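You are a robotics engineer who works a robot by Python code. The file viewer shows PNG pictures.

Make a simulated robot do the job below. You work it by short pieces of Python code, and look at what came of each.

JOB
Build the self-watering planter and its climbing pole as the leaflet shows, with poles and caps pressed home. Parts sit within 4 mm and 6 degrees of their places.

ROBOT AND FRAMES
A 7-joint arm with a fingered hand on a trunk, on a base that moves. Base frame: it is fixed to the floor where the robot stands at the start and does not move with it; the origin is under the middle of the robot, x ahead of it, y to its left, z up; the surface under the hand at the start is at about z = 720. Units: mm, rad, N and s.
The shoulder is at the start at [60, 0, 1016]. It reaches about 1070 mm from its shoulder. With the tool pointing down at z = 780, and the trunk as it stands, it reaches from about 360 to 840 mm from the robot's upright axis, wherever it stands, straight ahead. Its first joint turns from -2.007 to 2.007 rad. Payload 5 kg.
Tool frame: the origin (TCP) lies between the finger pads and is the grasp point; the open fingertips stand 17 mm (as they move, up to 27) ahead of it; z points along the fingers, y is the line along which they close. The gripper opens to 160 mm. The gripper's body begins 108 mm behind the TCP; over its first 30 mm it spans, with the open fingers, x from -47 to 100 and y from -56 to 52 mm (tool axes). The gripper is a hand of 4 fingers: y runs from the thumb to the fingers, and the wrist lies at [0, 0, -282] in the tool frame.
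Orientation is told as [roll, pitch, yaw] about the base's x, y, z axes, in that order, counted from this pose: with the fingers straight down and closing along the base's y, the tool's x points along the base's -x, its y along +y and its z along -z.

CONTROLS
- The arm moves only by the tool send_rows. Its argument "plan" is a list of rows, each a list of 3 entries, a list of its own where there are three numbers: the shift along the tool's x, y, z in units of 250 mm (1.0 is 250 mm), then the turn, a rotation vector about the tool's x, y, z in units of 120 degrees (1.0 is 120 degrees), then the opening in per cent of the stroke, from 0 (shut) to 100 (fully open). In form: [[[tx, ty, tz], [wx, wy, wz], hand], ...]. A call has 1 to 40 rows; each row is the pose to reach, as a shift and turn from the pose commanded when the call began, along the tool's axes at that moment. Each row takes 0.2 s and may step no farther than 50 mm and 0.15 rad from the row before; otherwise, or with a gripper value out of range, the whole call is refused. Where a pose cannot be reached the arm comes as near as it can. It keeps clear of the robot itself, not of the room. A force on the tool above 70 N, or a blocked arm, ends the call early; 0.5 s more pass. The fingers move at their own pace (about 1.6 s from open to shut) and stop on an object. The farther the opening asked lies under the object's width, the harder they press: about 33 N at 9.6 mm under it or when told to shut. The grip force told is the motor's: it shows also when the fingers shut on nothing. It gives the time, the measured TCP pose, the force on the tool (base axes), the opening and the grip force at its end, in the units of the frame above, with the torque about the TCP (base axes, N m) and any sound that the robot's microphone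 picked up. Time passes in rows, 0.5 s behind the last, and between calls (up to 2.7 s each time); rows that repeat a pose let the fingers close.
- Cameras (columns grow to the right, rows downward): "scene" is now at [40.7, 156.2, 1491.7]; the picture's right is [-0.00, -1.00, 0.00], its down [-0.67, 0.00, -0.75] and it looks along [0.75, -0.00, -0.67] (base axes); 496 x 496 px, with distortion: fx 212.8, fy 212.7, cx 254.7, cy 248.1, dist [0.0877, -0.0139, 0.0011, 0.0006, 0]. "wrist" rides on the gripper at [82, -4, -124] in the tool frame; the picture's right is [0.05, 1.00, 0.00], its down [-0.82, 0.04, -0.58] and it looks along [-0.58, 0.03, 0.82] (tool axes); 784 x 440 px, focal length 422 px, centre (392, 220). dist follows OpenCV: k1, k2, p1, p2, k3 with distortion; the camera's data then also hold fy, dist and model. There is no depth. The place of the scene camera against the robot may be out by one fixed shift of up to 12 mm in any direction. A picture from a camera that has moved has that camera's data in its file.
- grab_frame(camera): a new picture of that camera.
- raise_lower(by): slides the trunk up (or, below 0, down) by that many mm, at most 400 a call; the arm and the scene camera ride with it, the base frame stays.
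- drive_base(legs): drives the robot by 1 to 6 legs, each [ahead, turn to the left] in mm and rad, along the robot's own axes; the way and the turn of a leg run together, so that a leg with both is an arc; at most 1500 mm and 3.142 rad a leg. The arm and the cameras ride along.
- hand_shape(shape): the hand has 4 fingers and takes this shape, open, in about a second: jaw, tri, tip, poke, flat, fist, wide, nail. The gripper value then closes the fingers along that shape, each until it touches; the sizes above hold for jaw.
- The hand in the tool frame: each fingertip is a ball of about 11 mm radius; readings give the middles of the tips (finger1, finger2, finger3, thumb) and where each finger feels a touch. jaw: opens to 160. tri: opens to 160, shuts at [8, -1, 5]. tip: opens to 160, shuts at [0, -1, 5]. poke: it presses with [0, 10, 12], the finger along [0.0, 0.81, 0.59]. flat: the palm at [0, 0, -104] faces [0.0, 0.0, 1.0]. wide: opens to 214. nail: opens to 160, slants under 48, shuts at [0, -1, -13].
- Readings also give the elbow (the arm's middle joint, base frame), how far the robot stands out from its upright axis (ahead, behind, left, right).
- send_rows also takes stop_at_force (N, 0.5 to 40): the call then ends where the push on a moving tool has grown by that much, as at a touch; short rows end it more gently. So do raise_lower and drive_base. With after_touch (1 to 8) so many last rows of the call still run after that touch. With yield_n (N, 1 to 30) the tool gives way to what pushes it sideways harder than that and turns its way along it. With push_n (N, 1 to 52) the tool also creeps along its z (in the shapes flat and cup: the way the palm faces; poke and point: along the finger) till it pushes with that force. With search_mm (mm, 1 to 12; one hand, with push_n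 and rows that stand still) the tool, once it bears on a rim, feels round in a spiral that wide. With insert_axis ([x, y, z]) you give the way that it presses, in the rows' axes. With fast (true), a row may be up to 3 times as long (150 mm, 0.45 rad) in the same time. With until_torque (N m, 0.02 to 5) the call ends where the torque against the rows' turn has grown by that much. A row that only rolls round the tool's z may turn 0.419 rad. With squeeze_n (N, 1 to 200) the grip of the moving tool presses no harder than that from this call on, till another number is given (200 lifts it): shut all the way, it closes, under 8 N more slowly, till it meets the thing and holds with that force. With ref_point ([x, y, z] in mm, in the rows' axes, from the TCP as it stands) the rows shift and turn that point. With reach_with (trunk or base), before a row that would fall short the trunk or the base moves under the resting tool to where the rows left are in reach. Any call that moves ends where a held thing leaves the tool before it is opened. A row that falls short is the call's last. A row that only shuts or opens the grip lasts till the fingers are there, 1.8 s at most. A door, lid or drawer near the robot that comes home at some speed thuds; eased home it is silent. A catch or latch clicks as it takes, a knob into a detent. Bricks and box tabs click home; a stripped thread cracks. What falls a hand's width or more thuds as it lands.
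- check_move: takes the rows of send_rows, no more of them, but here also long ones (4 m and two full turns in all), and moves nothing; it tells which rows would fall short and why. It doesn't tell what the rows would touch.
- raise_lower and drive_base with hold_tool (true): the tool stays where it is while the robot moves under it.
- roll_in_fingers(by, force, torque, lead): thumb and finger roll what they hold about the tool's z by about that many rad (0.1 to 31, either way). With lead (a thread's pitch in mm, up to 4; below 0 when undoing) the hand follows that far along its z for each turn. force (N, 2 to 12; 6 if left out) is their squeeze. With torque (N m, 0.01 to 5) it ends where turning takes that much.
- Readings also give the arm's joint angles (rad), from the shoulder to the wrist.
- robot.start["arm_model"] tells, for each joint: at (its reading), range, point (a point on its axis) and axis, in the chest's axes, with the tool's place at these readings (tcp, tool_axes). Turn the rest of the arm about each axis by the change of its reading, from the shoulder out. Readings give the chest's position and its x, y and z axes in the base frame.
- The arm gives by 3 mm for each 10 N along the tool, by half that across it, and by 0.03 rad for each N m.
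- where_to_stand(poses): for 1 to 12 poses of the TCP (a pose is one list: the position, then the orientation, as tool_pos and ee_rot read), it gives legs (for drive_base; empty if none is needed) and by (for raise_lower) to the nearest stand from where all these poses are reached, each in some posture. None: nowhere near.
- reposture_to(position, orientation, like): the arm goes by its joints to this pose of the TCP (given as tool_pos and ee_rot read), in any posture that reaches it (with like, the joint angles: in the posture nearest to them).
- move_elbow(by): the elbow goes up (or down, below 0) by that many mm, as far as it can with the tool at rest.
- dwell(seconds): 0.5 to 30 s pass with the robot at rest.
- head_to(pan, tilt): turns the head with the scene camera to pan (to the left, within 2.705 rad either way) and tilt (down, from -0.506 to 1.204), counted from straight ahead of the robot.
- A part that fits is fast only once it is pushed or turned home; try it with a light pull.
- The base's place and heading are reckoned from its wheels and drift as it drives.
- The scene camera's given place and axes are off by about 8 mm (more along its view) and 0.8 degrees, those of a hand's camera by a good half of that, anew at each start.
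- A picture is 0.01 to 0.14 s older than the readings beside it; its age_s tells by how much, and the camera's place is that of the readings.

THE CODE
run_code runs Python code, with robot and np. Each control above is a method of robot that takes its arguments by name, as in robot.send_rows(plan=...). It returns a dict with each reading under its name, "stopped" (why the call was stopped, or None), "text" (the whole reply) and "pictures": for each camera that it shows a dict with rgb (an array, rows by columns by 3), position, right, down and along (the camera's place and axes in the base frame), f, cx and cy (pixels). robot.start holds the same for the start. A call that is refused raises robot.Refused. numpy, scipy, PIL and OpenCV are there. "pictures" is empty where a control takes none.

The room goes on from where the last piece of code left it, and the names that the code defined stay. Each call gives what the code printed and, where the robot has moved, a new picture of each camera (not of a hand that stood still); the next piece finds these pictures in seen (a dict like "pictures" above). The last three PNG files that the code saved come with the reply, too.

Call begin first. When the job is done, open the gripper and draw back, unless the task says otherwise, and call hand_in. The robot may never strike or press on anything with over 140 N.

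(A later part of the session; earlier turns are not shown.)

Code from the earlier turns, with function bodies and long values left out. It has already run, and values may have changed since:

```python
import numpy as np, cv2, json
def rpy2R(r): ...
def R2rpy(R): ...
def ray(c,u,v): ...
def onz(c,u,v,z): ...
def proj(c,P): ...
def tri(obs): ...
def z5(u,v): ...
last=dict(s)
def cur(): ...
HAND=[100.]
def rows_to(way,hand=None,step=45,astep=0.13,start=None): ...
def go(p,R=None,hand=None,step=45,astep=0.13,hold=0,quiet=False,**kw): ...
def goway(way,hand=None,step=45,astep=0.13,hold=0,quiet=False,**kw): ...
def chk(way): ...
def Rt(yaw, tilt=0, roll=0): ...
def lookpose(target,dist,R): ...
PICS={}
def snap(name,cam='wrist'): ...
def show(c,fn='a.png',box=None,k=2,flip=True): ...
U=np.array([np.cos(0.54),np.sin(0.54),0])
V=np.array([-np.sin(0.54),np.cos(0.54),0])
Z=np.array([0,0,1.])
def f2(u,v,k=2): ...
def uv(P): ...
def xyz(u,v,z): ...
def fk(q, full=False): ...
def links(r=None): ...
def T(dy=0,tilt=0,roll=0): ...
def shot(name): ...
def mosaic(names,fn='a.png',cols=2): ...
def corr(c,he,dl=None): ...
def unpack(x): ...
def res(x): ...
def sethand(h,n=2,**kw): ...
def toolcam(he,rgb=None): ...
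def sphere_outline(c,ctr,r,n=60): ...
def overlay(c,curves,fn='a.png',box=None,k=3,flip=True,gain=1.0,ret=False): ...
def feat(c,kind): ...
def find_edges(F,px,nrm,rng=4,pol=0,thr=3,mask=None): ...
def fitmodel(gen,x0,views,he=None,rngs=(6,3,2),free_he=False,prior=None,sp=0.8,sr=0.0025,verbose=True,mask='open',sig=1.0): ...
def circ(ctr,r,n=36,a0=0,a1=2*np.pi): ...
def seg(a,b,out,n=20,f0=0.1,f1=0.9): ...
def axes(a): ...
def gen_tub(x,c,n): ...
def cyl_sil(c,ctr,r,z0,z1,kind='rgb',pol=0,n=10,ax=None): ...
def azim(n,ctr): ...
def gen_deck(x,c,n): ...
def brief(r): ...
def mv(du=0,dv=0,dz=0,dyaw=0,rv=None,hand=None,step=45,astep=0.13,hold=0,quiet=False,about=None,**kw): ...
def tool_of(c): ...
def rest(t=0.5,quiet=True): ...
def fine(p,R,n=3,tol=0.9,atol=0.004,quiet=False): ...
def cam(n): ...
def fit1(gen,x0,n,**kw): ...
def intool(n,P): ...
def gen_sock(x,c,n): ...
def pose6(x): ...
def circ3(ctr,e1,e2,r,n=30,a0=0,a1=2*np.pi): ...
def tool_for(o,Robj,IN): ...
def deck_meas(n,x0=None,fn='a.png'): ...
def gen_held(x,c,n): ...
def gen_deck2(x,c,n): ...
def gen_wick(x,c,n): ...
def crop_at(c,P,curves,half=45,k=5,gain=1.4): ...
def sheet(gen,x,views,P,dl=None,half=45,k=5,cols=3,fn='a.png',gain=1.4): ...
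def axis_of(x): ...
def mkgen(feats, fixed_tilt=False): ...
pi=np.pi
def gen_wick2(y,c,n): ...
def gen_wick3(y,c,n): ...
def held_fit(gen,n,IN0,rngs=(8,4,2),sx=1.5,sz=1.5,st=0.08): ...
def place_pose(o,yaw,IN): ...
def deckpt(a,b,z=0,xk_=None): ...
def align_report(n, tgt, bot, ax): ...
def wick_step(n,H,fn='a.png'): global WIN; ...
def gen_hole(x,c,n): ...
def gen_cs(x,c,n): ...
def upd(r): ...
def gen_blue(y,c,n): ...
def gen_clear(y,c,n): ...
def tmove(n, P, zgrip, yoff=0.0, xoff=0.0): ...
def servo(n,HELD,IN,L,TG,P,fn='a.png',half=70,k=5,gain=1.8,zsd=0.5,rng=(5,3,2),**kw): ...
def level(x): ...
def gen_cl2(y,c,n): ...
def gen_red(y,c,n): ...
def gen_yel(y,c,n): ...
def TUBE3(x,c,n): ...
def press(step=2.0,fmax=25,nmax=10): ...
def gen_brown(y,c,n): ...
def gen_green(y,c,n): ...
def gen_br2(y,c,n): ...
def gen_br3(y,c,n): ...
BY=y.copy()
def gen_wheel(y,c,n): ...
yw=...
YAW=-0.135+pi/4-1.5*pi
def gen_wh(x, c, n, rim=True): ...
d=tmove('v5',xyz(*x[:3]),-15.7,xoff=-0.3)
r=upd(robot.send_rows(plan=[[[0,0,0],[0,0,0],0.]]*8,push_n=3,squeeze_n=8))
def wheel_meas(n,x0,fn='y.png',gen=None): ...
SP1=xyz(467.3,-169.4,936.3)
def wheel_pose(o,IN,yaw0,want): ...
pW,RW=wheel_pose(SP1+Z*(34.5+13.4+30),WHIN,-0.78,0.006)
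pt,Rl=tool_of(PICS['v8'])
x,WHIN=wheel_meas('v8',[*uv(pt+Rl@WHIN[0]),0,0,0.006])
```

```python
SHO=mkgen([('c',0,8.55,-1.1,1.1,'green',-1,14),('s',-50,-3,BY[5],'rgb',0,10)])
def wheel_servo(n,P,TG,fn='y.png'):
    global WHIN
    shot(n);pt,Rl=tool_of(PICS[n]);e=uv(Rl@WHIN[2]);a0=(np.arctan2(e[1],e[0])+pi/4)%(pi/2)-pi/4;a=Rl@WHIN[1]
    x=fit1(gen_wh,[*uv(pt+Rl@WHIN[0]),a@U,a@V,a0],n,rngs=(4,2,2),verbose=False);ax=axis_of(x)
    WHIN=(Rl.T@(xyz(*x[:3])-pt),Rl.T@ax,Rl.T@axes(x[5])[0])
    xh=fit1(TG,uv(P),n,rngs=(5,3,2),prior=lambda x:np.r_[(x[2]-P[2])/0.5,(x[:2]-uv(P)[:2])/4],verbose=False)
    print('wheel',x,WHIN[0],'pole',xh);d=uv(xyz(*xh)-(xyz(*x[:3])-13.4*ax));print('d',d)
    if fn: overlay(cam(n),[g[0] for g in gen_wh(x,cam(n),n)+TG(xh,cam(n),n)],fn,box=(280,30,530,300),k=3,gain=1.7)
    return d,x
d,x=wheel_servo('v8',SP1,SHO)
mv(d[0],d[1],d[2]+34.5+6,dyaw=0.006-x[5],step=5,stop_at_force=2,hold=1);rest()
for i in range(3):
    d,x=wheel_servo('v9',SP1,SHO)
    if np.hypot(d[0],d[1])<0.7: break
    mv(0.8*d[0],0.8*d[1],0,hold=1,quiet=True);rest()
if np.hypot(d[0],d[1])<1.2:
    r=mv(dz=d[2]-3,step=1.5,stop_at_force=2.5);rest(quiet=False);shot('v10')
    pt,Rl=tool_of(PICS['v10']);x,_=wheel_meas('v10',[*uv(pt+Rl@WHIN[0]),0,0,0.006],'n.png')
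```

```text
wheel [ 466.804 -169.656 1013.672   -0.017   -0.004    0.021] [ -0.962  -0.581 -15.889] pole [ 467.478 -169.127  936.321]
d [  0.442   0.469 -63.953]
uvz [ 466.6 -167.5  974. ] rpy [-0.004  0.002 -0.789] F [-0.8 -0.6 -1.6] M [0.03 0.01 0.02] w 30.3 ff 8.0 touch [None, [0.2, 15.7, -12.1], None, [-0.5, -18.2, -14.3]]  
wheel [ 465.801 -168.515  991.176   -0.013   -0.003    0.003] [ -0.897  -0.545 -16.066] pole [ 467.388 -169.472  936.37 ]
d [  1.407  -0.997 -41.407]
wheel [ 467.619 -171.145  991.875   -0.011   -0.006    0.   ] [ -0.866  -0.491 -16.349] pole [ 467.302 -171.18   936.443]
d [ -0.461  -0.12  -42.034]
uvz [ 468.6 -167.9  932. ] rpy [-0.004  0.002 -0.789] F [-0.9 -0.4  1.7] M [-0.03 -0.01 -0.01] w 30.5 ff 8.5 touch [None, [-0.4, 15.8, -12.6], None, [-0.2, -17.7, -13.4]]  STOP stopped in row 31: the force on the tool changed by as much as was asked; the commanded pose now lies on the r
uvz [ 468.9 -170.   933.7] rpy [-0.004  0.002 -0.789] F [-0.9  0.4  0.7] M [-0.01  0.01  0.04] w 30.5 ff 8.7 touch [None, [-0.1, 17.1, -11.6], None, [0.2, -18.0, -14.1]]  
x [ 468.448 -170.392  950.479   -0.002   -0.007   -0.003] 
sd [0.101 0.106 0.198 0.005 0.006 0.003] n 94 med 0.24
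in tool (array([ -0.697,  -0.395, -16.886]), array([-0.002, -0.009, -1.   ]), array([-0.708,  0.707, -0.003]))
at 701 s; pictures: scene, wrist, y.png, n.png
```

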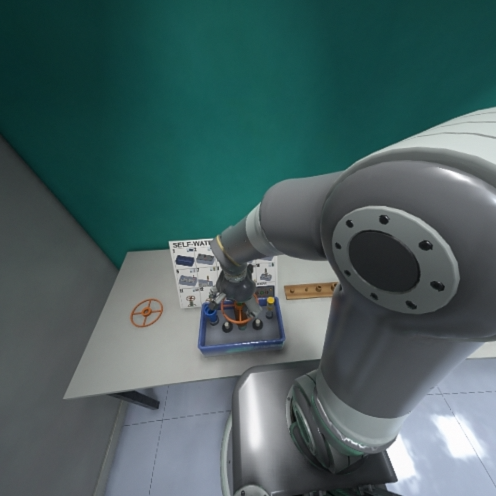

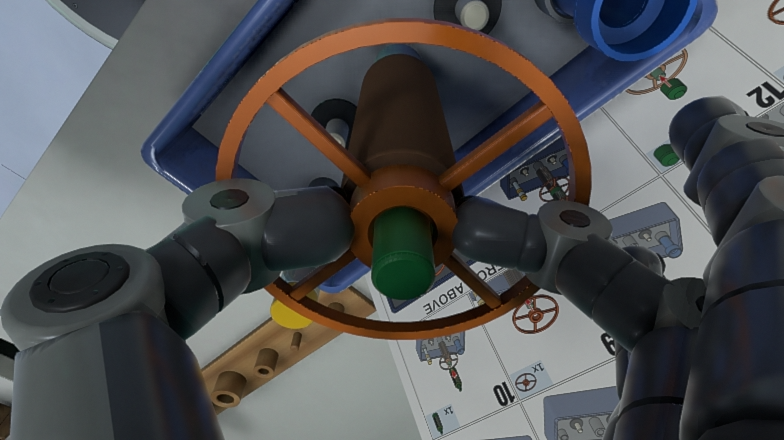

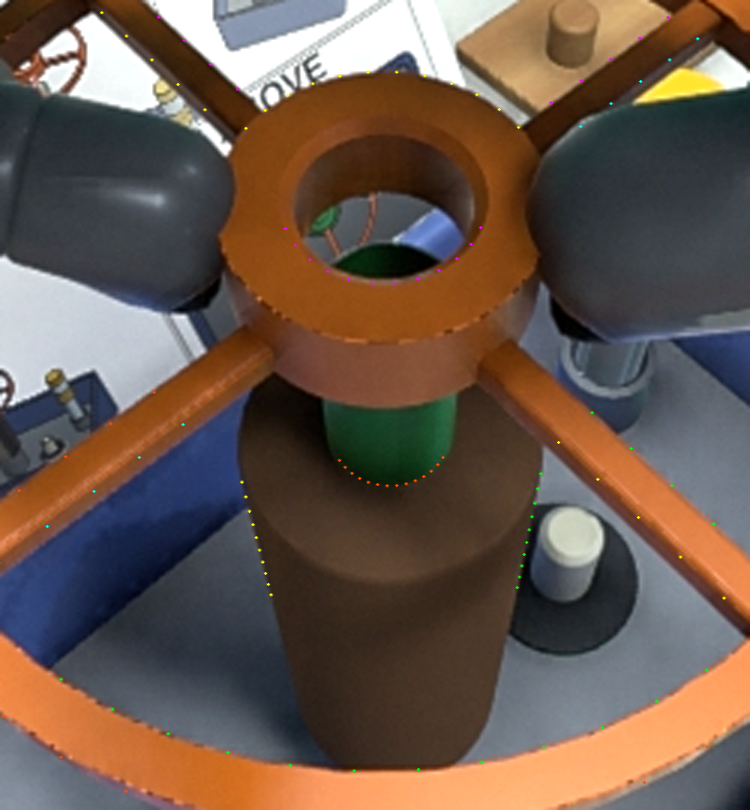

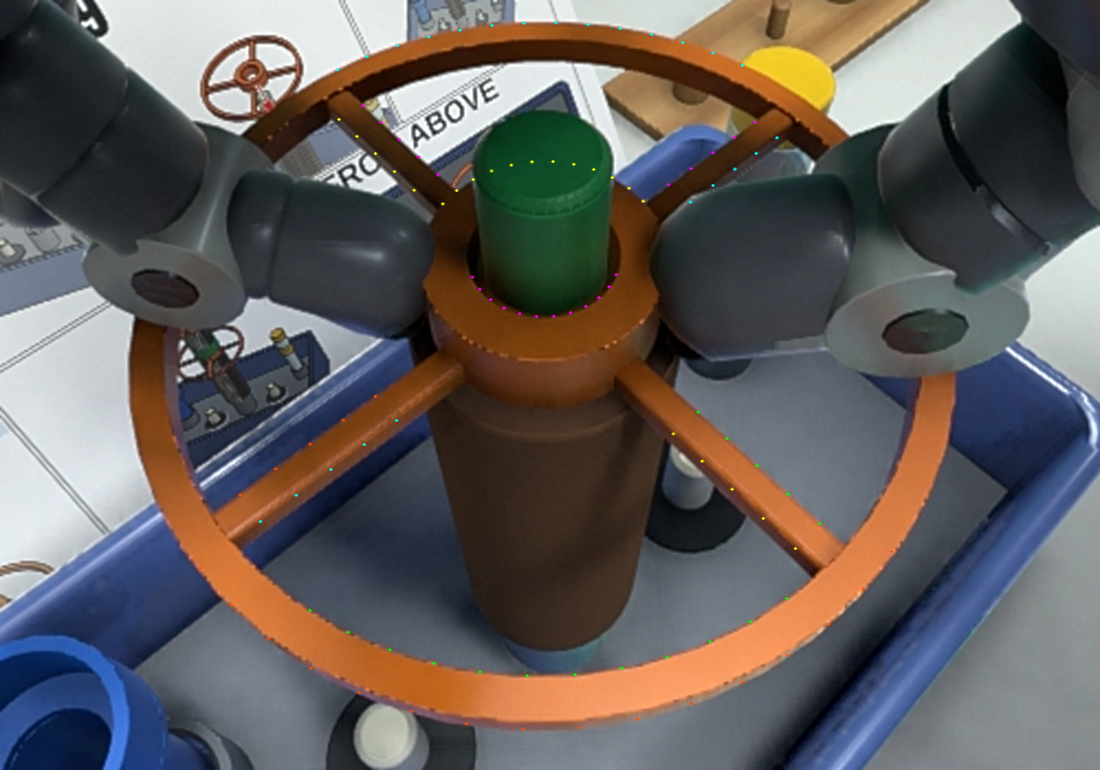

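```python
r=sethand(27,n=2);brief(r);print(r['fingertips'])
mv(dz=65,step=6,stop_at_force=3);rest();shot('v11')
x,_=wheel_meas('v11',[467.5,-169.5,950.3,0,0,0.0],'y.png')
```

```text
uvz [ 469.  -170.1  933.6] rpy [-0.004  0.002 -0.789] F [-0.   0.6  0.9] M [-0.01  0.02 -0.01] w 41.6 ff 0.0   
[[29.5, 123.4, -14.8], [0.8, 33.2, -10.5], [-31.0, 123.6, -12.4], [0.7, -34.8, -14.5]]
uvz [ 469.9 -169.4  999.1] rpy [-0.003  0.002 -0.789] F [-0.1  0.5 -0.4] M [0.01 0.01 0.  ] w 41.3 ff 0.2   
x [ 468.38  -170.916  950.227    0.      -0.002   -0.004] 
sd [0.135 0.138 0.394 0.009 0.009 0.003] n 86 med 0.18
in tool (array([-0.01 , -0.209, 47.924]), array([-0.001, -0.004, -1.   ]), array([-0.708,  0.706, -0.002]))
at 706 s; pictures: scene, wrist, y.png
```

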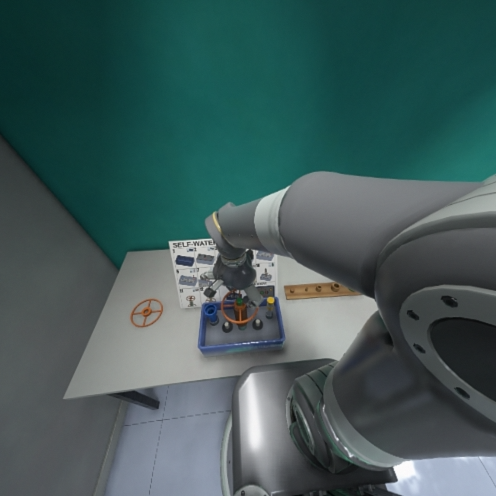

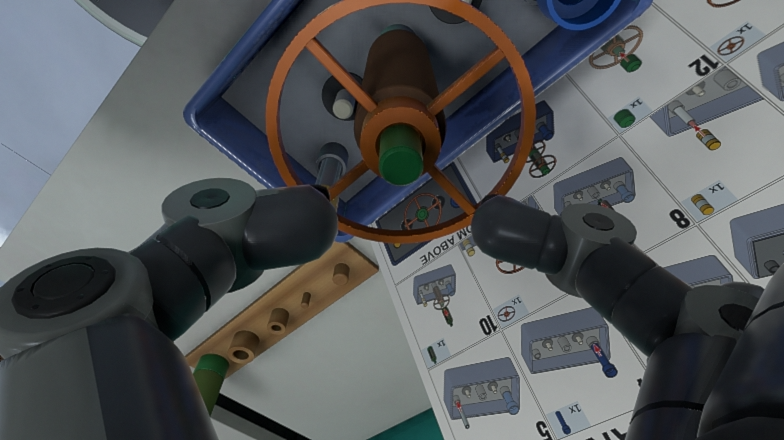

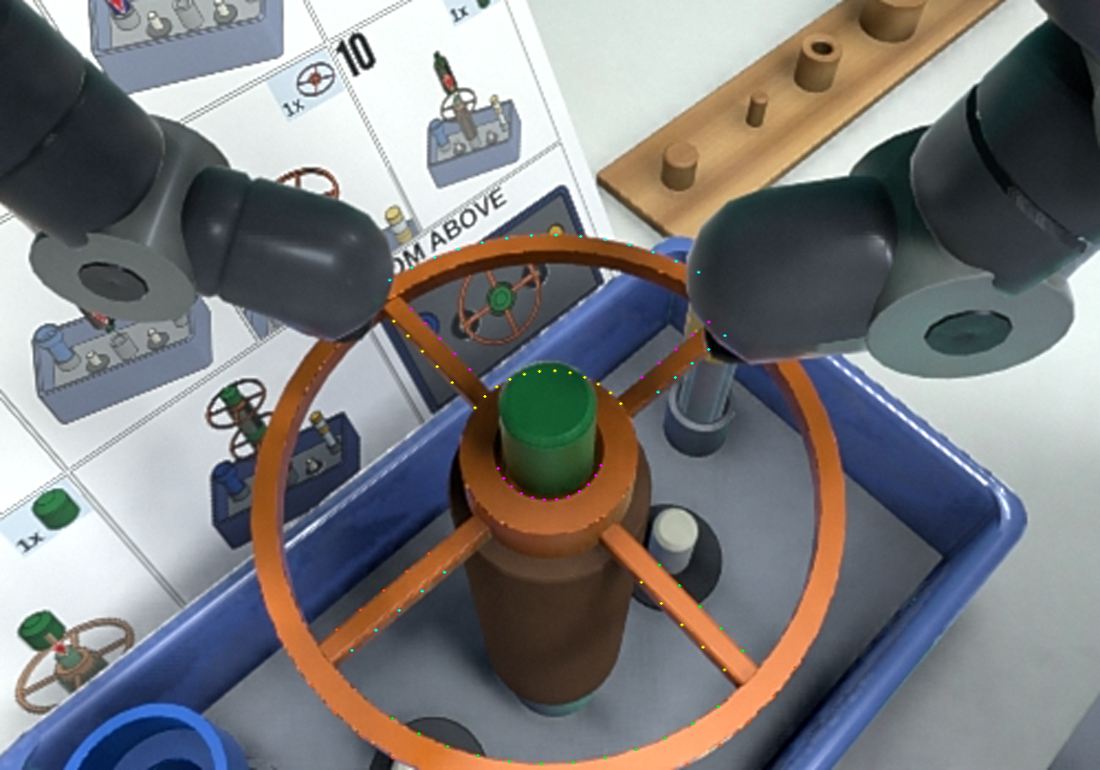

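```python
go(xyz(475,-190,1070),T(-0.9),hold=1)
go(xyz(560,-500,1050),T(-pi/2),hold=1)
upd(robot.hand_shape(shape='tip'));sethand(42,n=1)
PG=xyz(619.0,-673.5,0)
go(PG+Z*960,T(-pi/2),hold=2);rest()
go(PG+Z*897,T(-pi/2),step=15,hold=1,stop_at_force=4);fine(PG+Z*897,T(-pi/2));shot('G1');print(links(),last['joint angles'])
def gen_gr3(y,c,n):
    return mkgen([('c',34.7,8.39,pi-1.2,pi+1.2,'green',-1,10),('c',0,8.55,-1.1,1.1,'rgb',0,10),('s',-80,-28,y[5],'rgb',0,14),('c',-106,y[6],-1.0,1.0,'green',-1,14)])(y[:5],c,n)
y=fit1(gen_gr3,[619,-673.5,836.9,0,0,22,22],'G1',rngs=(5,3,2),prior=lambda y:np.r_[(y[2]-836.9)/0.5,y[3]/0.003,y[4]/0.003]);print(intool('G1',xyz(*y[:3])))
d=tmove('G1',xyz(*y[:3]),-9);mv(0.7*d[0],0.7*d[1],d[2],step=5,stop_at_force=4,hold=1);rest(quiet=False);shot('G2')
y,_,_=fitmodel(gen_gr3,[619,-673.5,836.9,0,0,22,22],['G1','G2'],rngs=(5,3,2),mask=None,prior=lambda y:np.r_[(y[2]-836.9)/0.5,y[3]/0.002,y[4]/0.002]);GY=y.copy()
GRN=mkgen([('c',34.7,8.39,pi-1.2,pi+1.2,'green',-1,10),('c',0,8.55,-1.1,1.1,'rgb',0,10),('s',-80,-28,y[5],'rgb',0,14),('c',-106,y[6],-1.0,1.0,'green',-1,14)])
x=fit1(GRN,[619,-673.5,836.9,0,0],'G2',rngs=(5,3,2),prior=lambda y:(y[2]-836.9)/0.7);t=intool('G2',xyz(*x[:3]));print(t)
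overlay(cam('G2'),[g[0] for g in GRN(x,cam('G2'),'G2')],'y.png',box=(290,40,530,340),k=2.5,gain=1.6)
```

```text
uvz [ 474.6 -189.9 1070. ] rpy [ 0.005  0.003 -0.901] F [-0.   0.6  0.5] M [0.   0.02 0.  ] w 41.3 ff 0.0   
uvz [ 557.3 -502.3 1050.9] rpy [-0.002 -0.003 -1.57 ] F [ 0.2 -0.5  0.3] M [ 0.02  0.02 -0.01] w 41.3 ff 0.0   
uvz [ 618.4 -670.9  960.6] rpy [-0.003  0.001 -1.569] F [ 0.2 -0.7 -0.8] M [0.04 0.02 0.01] w 67.6 ff 0.0   
uvz [ 620.7 -676.5  893.7] rpy [-0.003  0.001 -1.569] F [0.1 1.3 0.4] M [ 0.01 -0.02  0.  ] w 67.6 ff 0.0   
uvz [ 618.4 -673.4  897.3] rpy [-0.     0.001 -1.57 ] F [0.6 0.4 0.5] M [ 0.02  0.01 -0.02] w 67.6 ff 0.0   
[array([ 176.938, -333.656, 1111.094]), array([ 394.493, -447.542, 1412.656]), array([ 619.754, -673.508, 1179.511]), array([ 619.662, -673.045,  897.811])] [0.459, 0.585, -0.281, 1.744, -0.054, 0.984, -1.077]
x [ 618.403 -673.29   837.055   -0.      -0.001   22.006   21.784] 
sd [0.142 0.278 0.477 0.002 0.003 0.14  0.365] n 62 med 0.09
[ 0.741  1.502 61.121]
uvz [ 618.9 -672.5  826.8] rpy [-0.002  0.001 -1.57 ] F [-0.2 -0.2 -1. ] M [ 0.03  0.01 -0.02] w 67.6 ff 0.0   
uvz [ 618.8 -672.4  827. ] rpy [-0.     0.001 -1.57 ] F [-0.2  0.7  0.3] M [ 0.01  0.   -0.01] w 67.6 ff 0.0   
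x [ 618.881 -673.747  836.856   -0.001   -0.      21.98    21.783] 
sd [0.58  0.637 0.425 0.002 0.002 0.103 0.287] n 124 med 0.09
x [ 619.306 -674.17   836.475   -0.003    0.   ] 
sd [0.107 0.293 0.362 0.002 0.003] n 61 med 0.07
[-0.89   0.678 -9.472]
at 724 s; pictures: scene, wrist, y.png
```

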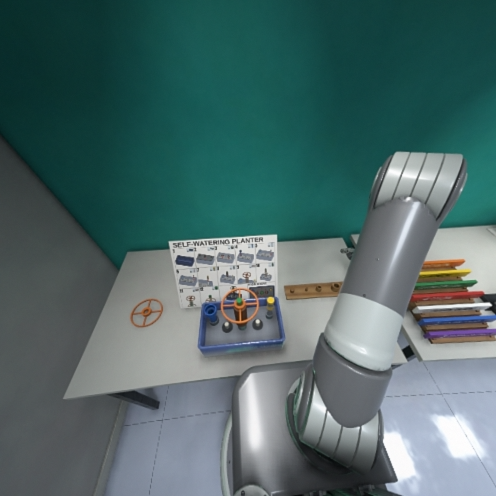

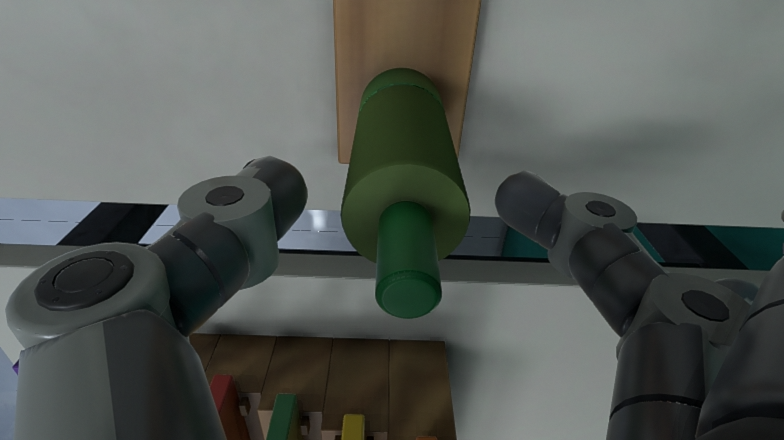

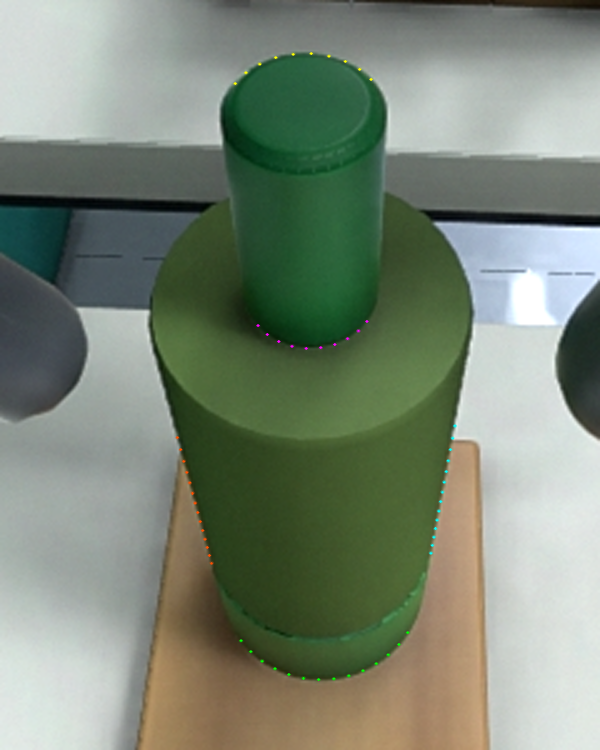

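```python
mv(1.2,-0.6,0,hold=2,quiet=True)
r=sethand(0,n=3,squeeze_n=18);brief(r);rest(0.5)
r=mv(dz=40,step=3,stop_at_force=4);rest(1.0,quiet=False);shot('G3')
x,GIN=held_fit(GRN,'G3',(np.array([0,-1,t[2]]),np.array([0,0,-1.])),sx=1,sz=0.7)
assert not r['stopped'] and last['finger_force']>10
LG=106
go(xyz(610,-660,1040),T(-pi/2),step=20,hold=1)
brief(upd(robot.raise_lower(by=110)))
ST=SP1+Z*34.5
pW,RW=place_pose(ST+Z*(LG+55),-0.78,GIN)
way=[(xyz(540,-400,1160),T(-1.1)),(pW+Z*25,RW),(pW,RW)];chk(way+[(pW-Z*80,RW)])
goway(way,step=25,hold=2);fine(pW,RW);print(links(),last['joint angles']);shot('G4')
x,GIN=held_fit(GRN,'G4',GIN,sx=0.7,sz=0.5,st=0.03)
overlay(cam('G4'),[g[0] for g in GRN(x,cam('G4'),'G4')],'y.png',box=(270,0,540,200),k=4,gain=1.6)
```

```text
uvz [ 620.5 -673.   827.6] rpy [-0.     0.001 -1.57 ] F [ 0.2 -0.4 -0.4] M [ 0.01 -0.01 -0.01] w 39.2 ff 18.3 touch [None, [1.0, 21.1, 6.0], None, [0.1, -22.5, 4.7]]  
uvz [ 621.9 -673.8  866.6] rpy [-0.     0.001 -1.57 ] F [ 1.  -0.9 -0.6] M [ 0.   -0.01 -0.01] w 39.2 ff 17.5 touch [None, [0.0, 20.8, 6.3], None, [-0.1, -23.3, 4.3]]  
uvz [ 622.  -673.9  866.5] rpy [-0.     0.001 -1.57 ] F [ 0.4  0.1 -1. ] M [0.03 0.01 0.01] w 39.2 ff 18.1 touch [None, [0.8, 21.5, 5.8], None, [0.1, -23.1, 4.0]]  
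x [ 621.065 -673.854  876.859    0.005   -0.004] 
sd [0.116 0.285 0.354 0.002 0.003] n 62 med 0.1
in tool (array([-0.052, -0.066, -9.895]), array([-0.004,  0.005, -1.   ]))
uvz [ 608.8 -658.8 1040. ] rpy [ 0.    0.   -1.57] F [ 0.3  0.5 -1.1] M [-0.01 -0.02  0.  ] w 39.2 ff 18.1 touch [None, [0.3, 20.8, 5.9], None, [1.1, -23.2, 4.2]]  
uvz [ 608.2 -658.1 1150.7] rpy [-0.     0.001 -1.57 ] F [ 0.4  0.5 -0.1] M [-0.01 -0.    0.  ] w 39.2 ff 18.1 touch [None, [0.0, 21.8, 6.1], None, [0.2, -23.1, 3.8]]  
every row is in reach
fingertips at the last pose, as now bent (base frame): [[483.0, 195.0, 1036.0], [496.0, 123.0, 1034.0], [542.0, 183.0, 1036.0], [482.0, 64.0, 1036.0]]
uvz [ 470.8 -168.3 1119.9] rpy [ 0.001 -0.009 -0.778] F [-1.2 -0.7 -1.1] M [0.01 0.03 0.  ] w 39.1 ff 18.5 touch [None, [-0.1, 21.0, 6.1], None, [0.1, -22.7, 4.1]]  
uvz [ 466.3 -171.3 1123.2] rpy [ 0.004  0.004 -0.778] F [-0.   0.6 -1.1] M [ 0.03 -0.01 -0.01] w 39.1 ff 17.8 touch [None, [-0.5, 20.6, 6.9], None, [0.3, -22.7, 3.6]]  
[array([ 176.953, -334.01 , 1219.6  ]), array([ 166.446, -325.808, 1608.276]), array([ 467.303, -171.914, 1403.476]), array([ 466.913, -170.398, 1121.78 ])] [-0.208, -0.12, 0.264, 2.332, -0.246, 1.082, -0.621]
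x [ 466.31  -171.223 1130.767    0.008   -0.003] 
sd [0.219 0.186 0.332 0.003 0.003] n 57 med 0.22
in tool (array([-0.079,  0.055, -9.701]), array([-0.003,  0.007, -1.   ]))
at 745 s; pictures: scene, wrist, y.png
```

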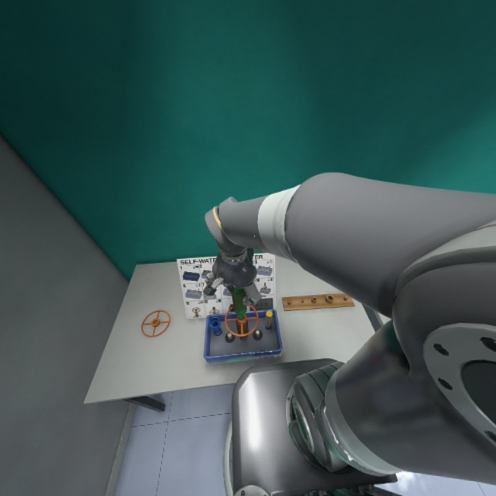

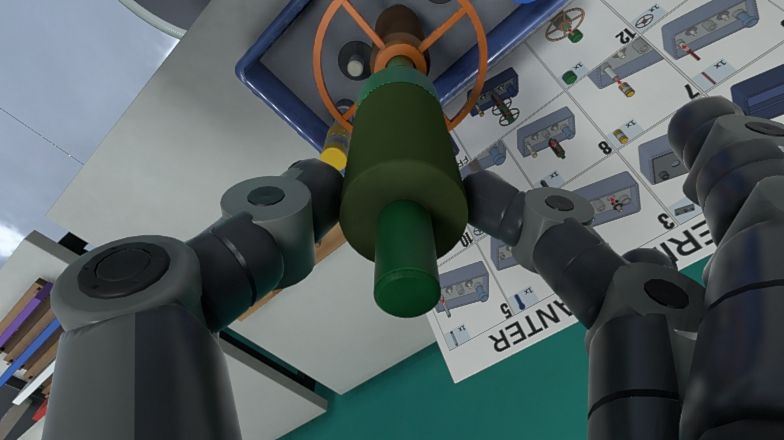

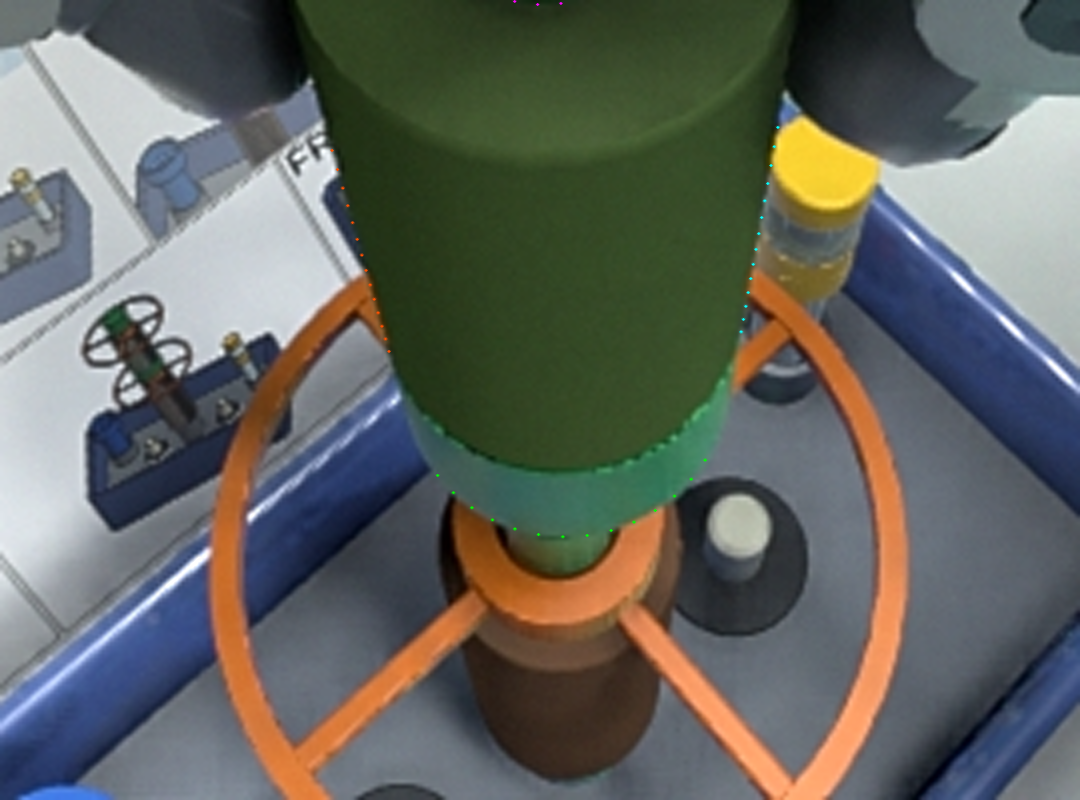

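```python
BT=mkgen([('s',-150,-60,BY[5],'rgb',0,12),('c',-161.5,BY[6],-1.0,1.0,'red',-1,14),('c',-35.0,21.7,-0.5,0.5,'gray',-1,10)])
kw=dict(half=90,k=4,sx=0.7,sz=0.5,st=0.03,rng=(4,2,2))
d,GIN,x=servo('G4',GRN,GIN,LG,BT,ST,None,**kw)
mv(d[0],d[1],d[2]+22,rv=level(x),about=xyz(*x[:3])-LG*axis_of(x),step=8,astep=0.02,stop_at_force=3,hold=1);rest()
d,GIN,x=servo('G5',GRN,GIN,LG,BT,ST,None,**kw)
for i in range(4):
    mv(0.8*d[0],0.8*d[1],d[2]+6,step=4,hold=1,quiet=True,stop_at_force=3);rest()
    d,GIN,x=servo('G6',GRN,GIN,LG,BT,ST,'y.png',**kw)
    if np.hypot(d[0],d[1])<0.6: break
RIM=mkgen([('c',-8.33,56.2,-2.0,-0.3,'orange',1,12),('c',-8.33,56.2,0.3,2.0,'orange',1,12),('c',-11,61.15,1.2,2.0,'orange',-1,8),('c',-11,61.15,-2.0,-1.2,'orange',-1,8)])
xr=fit1(RIM,[468,-170,950.3],'G6',rngs=(4,2),prior=lambda x:(x[2]-950.3)/0.5);print('ring-bottom',xr-uv(xyz(*x[:3])-LG*axis_of(x)))
```

```text
x [ 466.365 -171.259 1130.655    0.009   -0.003] 
sd [0.219 0.186 0.33  0.003 0.003] n 57 med 0.22
in tool (array([-0.143,  0.068, -9.59 ]), array([-0.004,  0.007, -1.   ]))
target [ 467.979 -169.704  970.748]
target-axis [2.989 1.058] target-bottom [  2.526   1.225 -53.911] lean [ 0.009 -0.003]
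uvz [ 467.2 -170.  1092.4] rpy [ 0.006 -0.001 -0.778] F [ 0.  -0.6 -1. ] M [-0.03  0.01 -0.02] w 39.1 ff 18.1 touch [None, [0.5, 20.9, 6.0], None, [0.3, -23.0, 3.5]]  
x [ 467.07  -169.721 1101.404   -0.001   -0.   ] 
sd [0.222 0.192 0.325 0.002 0.002] n 59 med 0.18
in tool (array([-0.151,  0.089, -9.593]), array([-0.003,  0.007, -1.   ]))
target [ 468.584 -169.462  970.745]
target-axis [1.343 0.203] target-bottom [  1.375   0.214 -24.659] lean [-0.001 -0.   ]
x [ 467.659 -169.491 1081.804   -0.002   -0.002] 
sd [0.215 0.186 0.318 0.002 0.002] n 60 med 0.12
in tool (array([-0.213,  0.06 , -9.488]), array([-0.003,  0.007, -1.   ]))
target [ 468.41  -169.867  970.74 ]
target-axis [ 0.529 -0.621] target-bottom [ 0.54  -0.61  -5.064] lean [-0.002 -0.002]
x [ 467.68  -169.515 1081.742   -0.002   -0.003] 
sd [0.214 0.186 0.318 0.002 0.002] n 61 med 0.12
in tool (array([-0.247,  0.049, -9.427]), array([-0.004,  0.006, -1.   ]))
target [ 468.483 -169.868  970.751]
target-axis [ 0.563 -0.65 ] target-bottom [ 0.573 -0.637 -4.991] lean [-0.002 -0.003]
x [ 468.014 -169.732 1082.875    0.      -0.001] 
sd [0.214 0.188 0.318 0.002 0.002] n 60 med 0.11
in tool (array([-0.268,  0.057, -9.421]), array([-0.004,  0.006, -1.   ]))
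target [ 468.045 -169.356  970.729]
target-axis [0.033 0.225] target-bottom [ 0.033  0.233 -6.146] lean [ 0.    -0.001]
x [ 468.528 -169.865  950.343] 
sd [0.282 0.257 0.441] n 34 med 0.65
ring-bottom [  0.517  -0.276 -26.532]
at 752 s; pictures: scene, wrist, y.png
```

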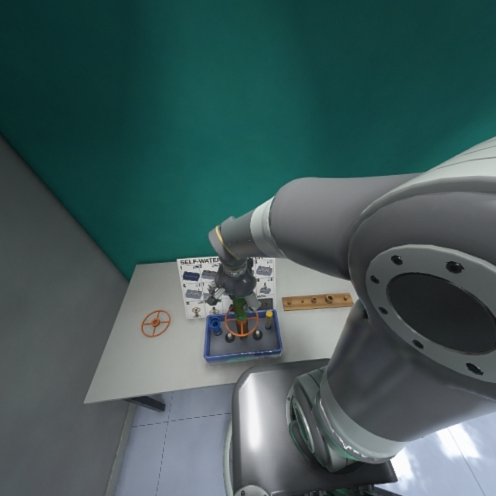

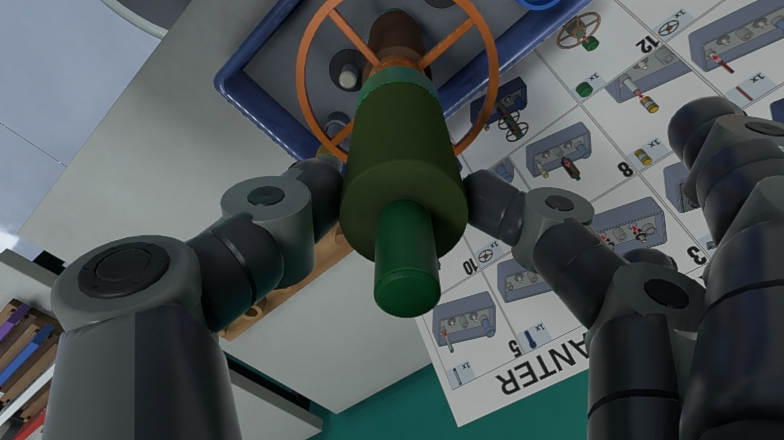

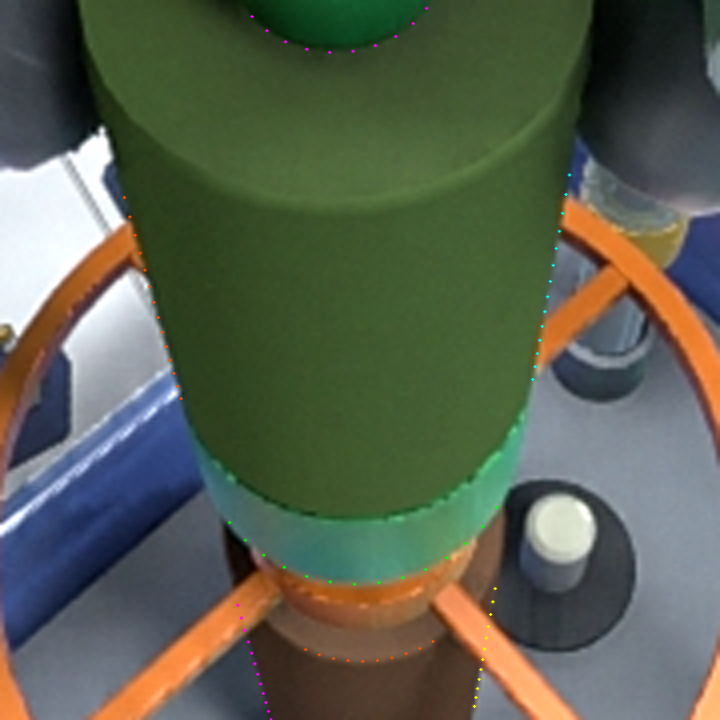

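```python
r=mv(dz=-32,step=1.5,stop_at_force=4);rest(quiet=False);shot('G7');x,GIN=held_fit(GRN,'G7',GIN,sx=0.7,sz=0.7,st=0.03);print('bottom',x[2]-LG)
```

```text
uvz [ 469.5 -169.3 1046.1] rpy [ 0.006 -0.001 -0.778] F [-1.9  0.7  1.8] M [0.03 0.02 0.  ] w 39.0 ff 17.5 touch [None, [-0.1, 20.8, 6.3], None, [0.3, -22.5, 4.2]]  STOP stopped in row 22: the force on the tool changed by as much as was asked; the commanded pose now lies on the r
    ['heard: snap']
uvz [ 469.6 -169.3 1046.1] rpy [ 0.006 -0.001 -0.778] F [-1.6  0.1  2.1] M [-0.01  0.02 -0.02] w 39.0 ff 17.6 touch [None, [0.0, 21.0, 6.1], None, [-0.2, -23.3, 4.4]]  
x [ 468.871 -170.339 1056.01     0.008   -0.005] 
sd [0.231 0.197 0.348 0.002 0.002] n 59 med 0.13
in tool (array([-0.371,  0.025, -9.43 ]), array([-0.011,  0.008, -1.   ]))
bottom 950.0099148030076
at 757 s; pictures: scene, wrist
```

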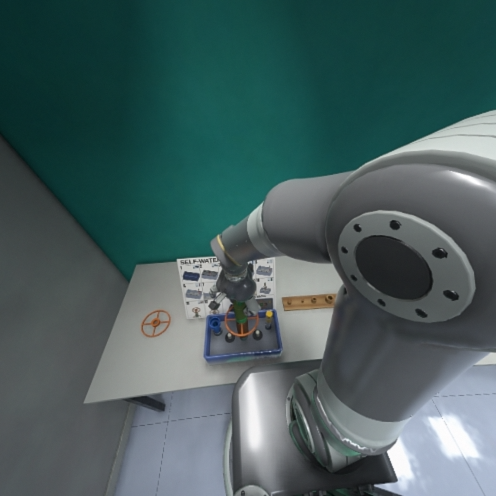

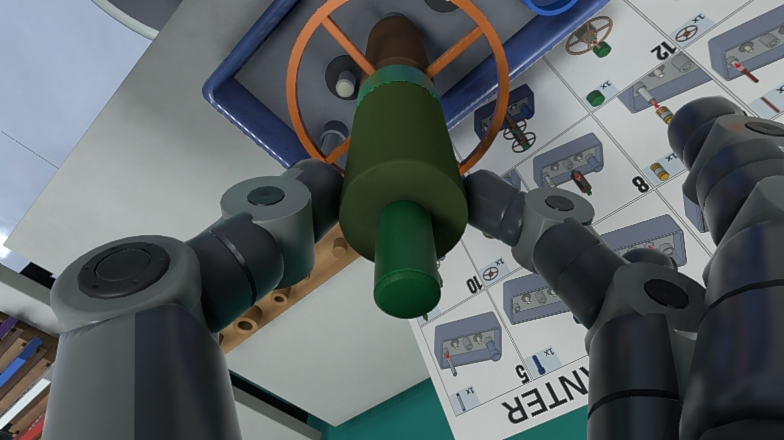

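```python
mv(du=-0.7,hold=1)
n=press(2.0,13,5)
mv(dz=2.0*n-1.0,step=2,hold=2)
r=sethand(40,n=2);brief(r)
mv(dz=85,step=8,stop_at_force=4);rest();shot('G8')
go(xyz(467,-165,1140),T(-2.2),hold=2);rest();shot('G9')
GT=mkgen([('c',34.7,8.39,pi-1.2,pi+1.2,'green',-1,10),('c',0,8.55,-1.1,1.1,'rgb',0,10),('s',-80,-5,GY[5],'rgb',0,14),('c',-106,GY[6],-1.0,1.0,'green',-1,14)])
xg,_,dl=fitmodel(GT,[468,-169.5,1056.3,0,0],['G8','G9'],rngs=(5,3,2),mask=None)
sheet(GT,xg,['G8','G9'],xyz(*xg[:3])-Z*20,dl,half=110,k=3,cols=2,fn='y.png')
```

```text
uvz [ 469.6 -169.3 1046.1] rpy [ 0.006 -0.001 -0.778] F [-1.1  1.   1.9] M [-0.04  0.03 -0.01] w 39.0 ff 18.3 touch [None, [-0.1, 20.8, 5.9], None, [0.0, -22.7, 3.9]]  
0 z 1045.7 fk 1045.9 F [-2.3 -1.4  4.8] tipz 6.0 4.2 [None, 5.9, None, 4.0] [] 
1 z 1045.9 fk 1045.4 F [-1.7 -0.5 12. ] tipz 6.0 4.2 [None, 6.3, None, 3.2] [] 
2 z 1045.5 fk 1044.6 F [-2.8 -1.8 16. ] tipz 4.6 3.1 [None, 4.8, None, 4.2] [] 
uvz [ 469.2 -169.6 1046.1] rpy [ 0.008 -0.003 -0.778] F [-1.5  0.9  2.7] M [-0.01  0.05 -0.01] w 40.0 ff 18.0 touch [None, [-0.3, 21.1, 6.2], None, [0.0, -23.2, 4.7]]  
uvz [ 469.2 -169.5 1046.1] rpy [ 0.008 -0.001 -0.778] F [-0.6 -0.4 -0.4] M [-0.02  0.01  0.01] w 63.2 ff 0.0   
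uvz [ 469.  -169.4 1129.2] rpy [ 0.003 -0.008 -0.779] F [0.  0.  0.8] M [0.05 0.02 0.01] w 63.2 ff 0.0   
uvz [ 466.6 -165.2 1140.2] rpy [-0.001  0.003 -2.2  ] F [ 1.  -0.3 -1.3] M [-0.01 -0.04  0.04] w 63.5 ff 0.2   
x [ 468.038 -170.524 1055.863   -0.002   -0.003] 
sd [0.606 0.641 0.959 0.003 0.003] n 114 med 0.21
at 771 s; pictures: scene, wrist, y.png
```

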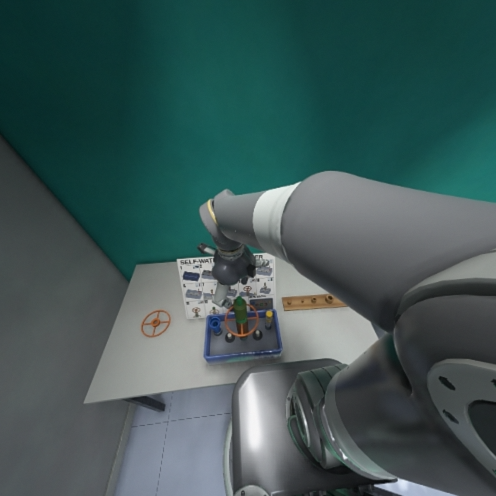

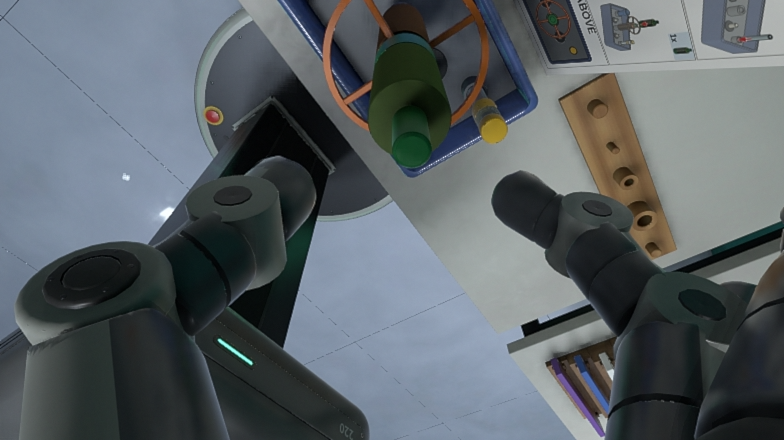

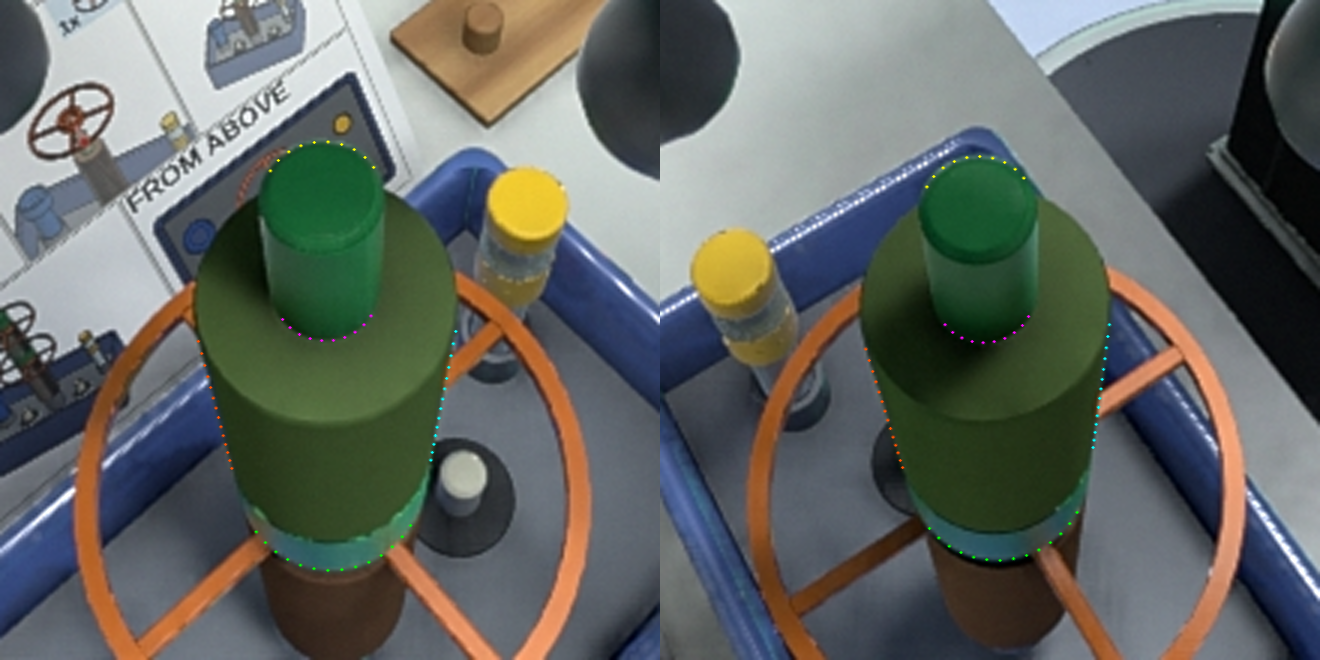

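```python
def pole_clear():
    s_,e,w,t=links();P=[s_+(e-s_)*k for k in np.linspace(0,1,20)]+[e+(w-e)*k for k in np.linspace(0,1,20)];P=np.array(P)
    dz=np.clip(P[:,2]-1115,0,None);dd=np.sqrt((P[:,0]-468)**2+(P[:,1]+170)**2+dz**2)
    dl_=np.sqrt((P[:,0]-738)**2+np.clip(np.abs(P[:,1]+123)-216,0,None)**2+np.clip(P[:,2]-1000,0,None)**2)
    print('elbow',e.round(),'axis-to-pole',dd.min().round(),'axis-to-leaflet',dl_.min().round(),'q',last['joint angles'])
go(xyz(480,-150,1190),T(-1.2),hand=28.5,hold=1)
go(xyz(560,80,1180),T(-0.785),hold=1);pole_clear()
go(xyz(578,225,1050),T(-0.785),hold=1);pole_clear()
upd(robot.hand_shape(shape='nail'));sethand(28.5,n=1)
go(xyz(578,225,900),T(-0.785),hold=2);pole_clear();rest();shot('u1')
c=cam('u1');show(c,'y.png',k=1.5)
```

```text
uvz [ 479.8 -150.9 1191.8] rpy [ 0.004  0.005 -1.206] F [ 0.2  0.7 -0.2] M [0.01 0.01 0.04] w 45.3 ff 0.0   
uvz [ 559.1   79.8 1176.7] rpy [-0.    -0.005 -0.787] F [ 0.8 -0.   0. ] M [-0.01  0.03 -0.01] w 45.5 ff 0.1   
elbow [ 338. -231. 1559.] axis-to-pole 342.0 axis-to-leaflet 492.0 q [-0.457, 0.419, 0.461, 1.552, -0.611, 1.442, -0.223]
uvz [ 579.7  226.7 1050.5] rpy [-0.005 -0.001 -0.781] F [ 0.2 -0.  -0.4] M [0.01 0.   0.  ] w 45.5 ff 0.0   
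elbow [ 405. -109. 1442.] axis-to-pole 284.0 axis-to-leaflet 391.0 q [-0.71, 0.869, 0.398, 1.136, -0.726, 1.419, -0.079]
uvz [577.7 226.5 899.7] rpy [-0.005 -0.001 -0.781] F [ 0.7 -0.2  0.4] M [ 0.02 -0.02  0.  ] w 47.3 ff 0.1   
elbow [ 430.  -84. 1373.] axis-to-pole 241.0 axis-to-leaflet 276.0 q [-0.712, 1.07, 0.391, 1.182, -0.724, 1.138, 0.073]
at 782 s; pictures: scene, wrist, y.png
```

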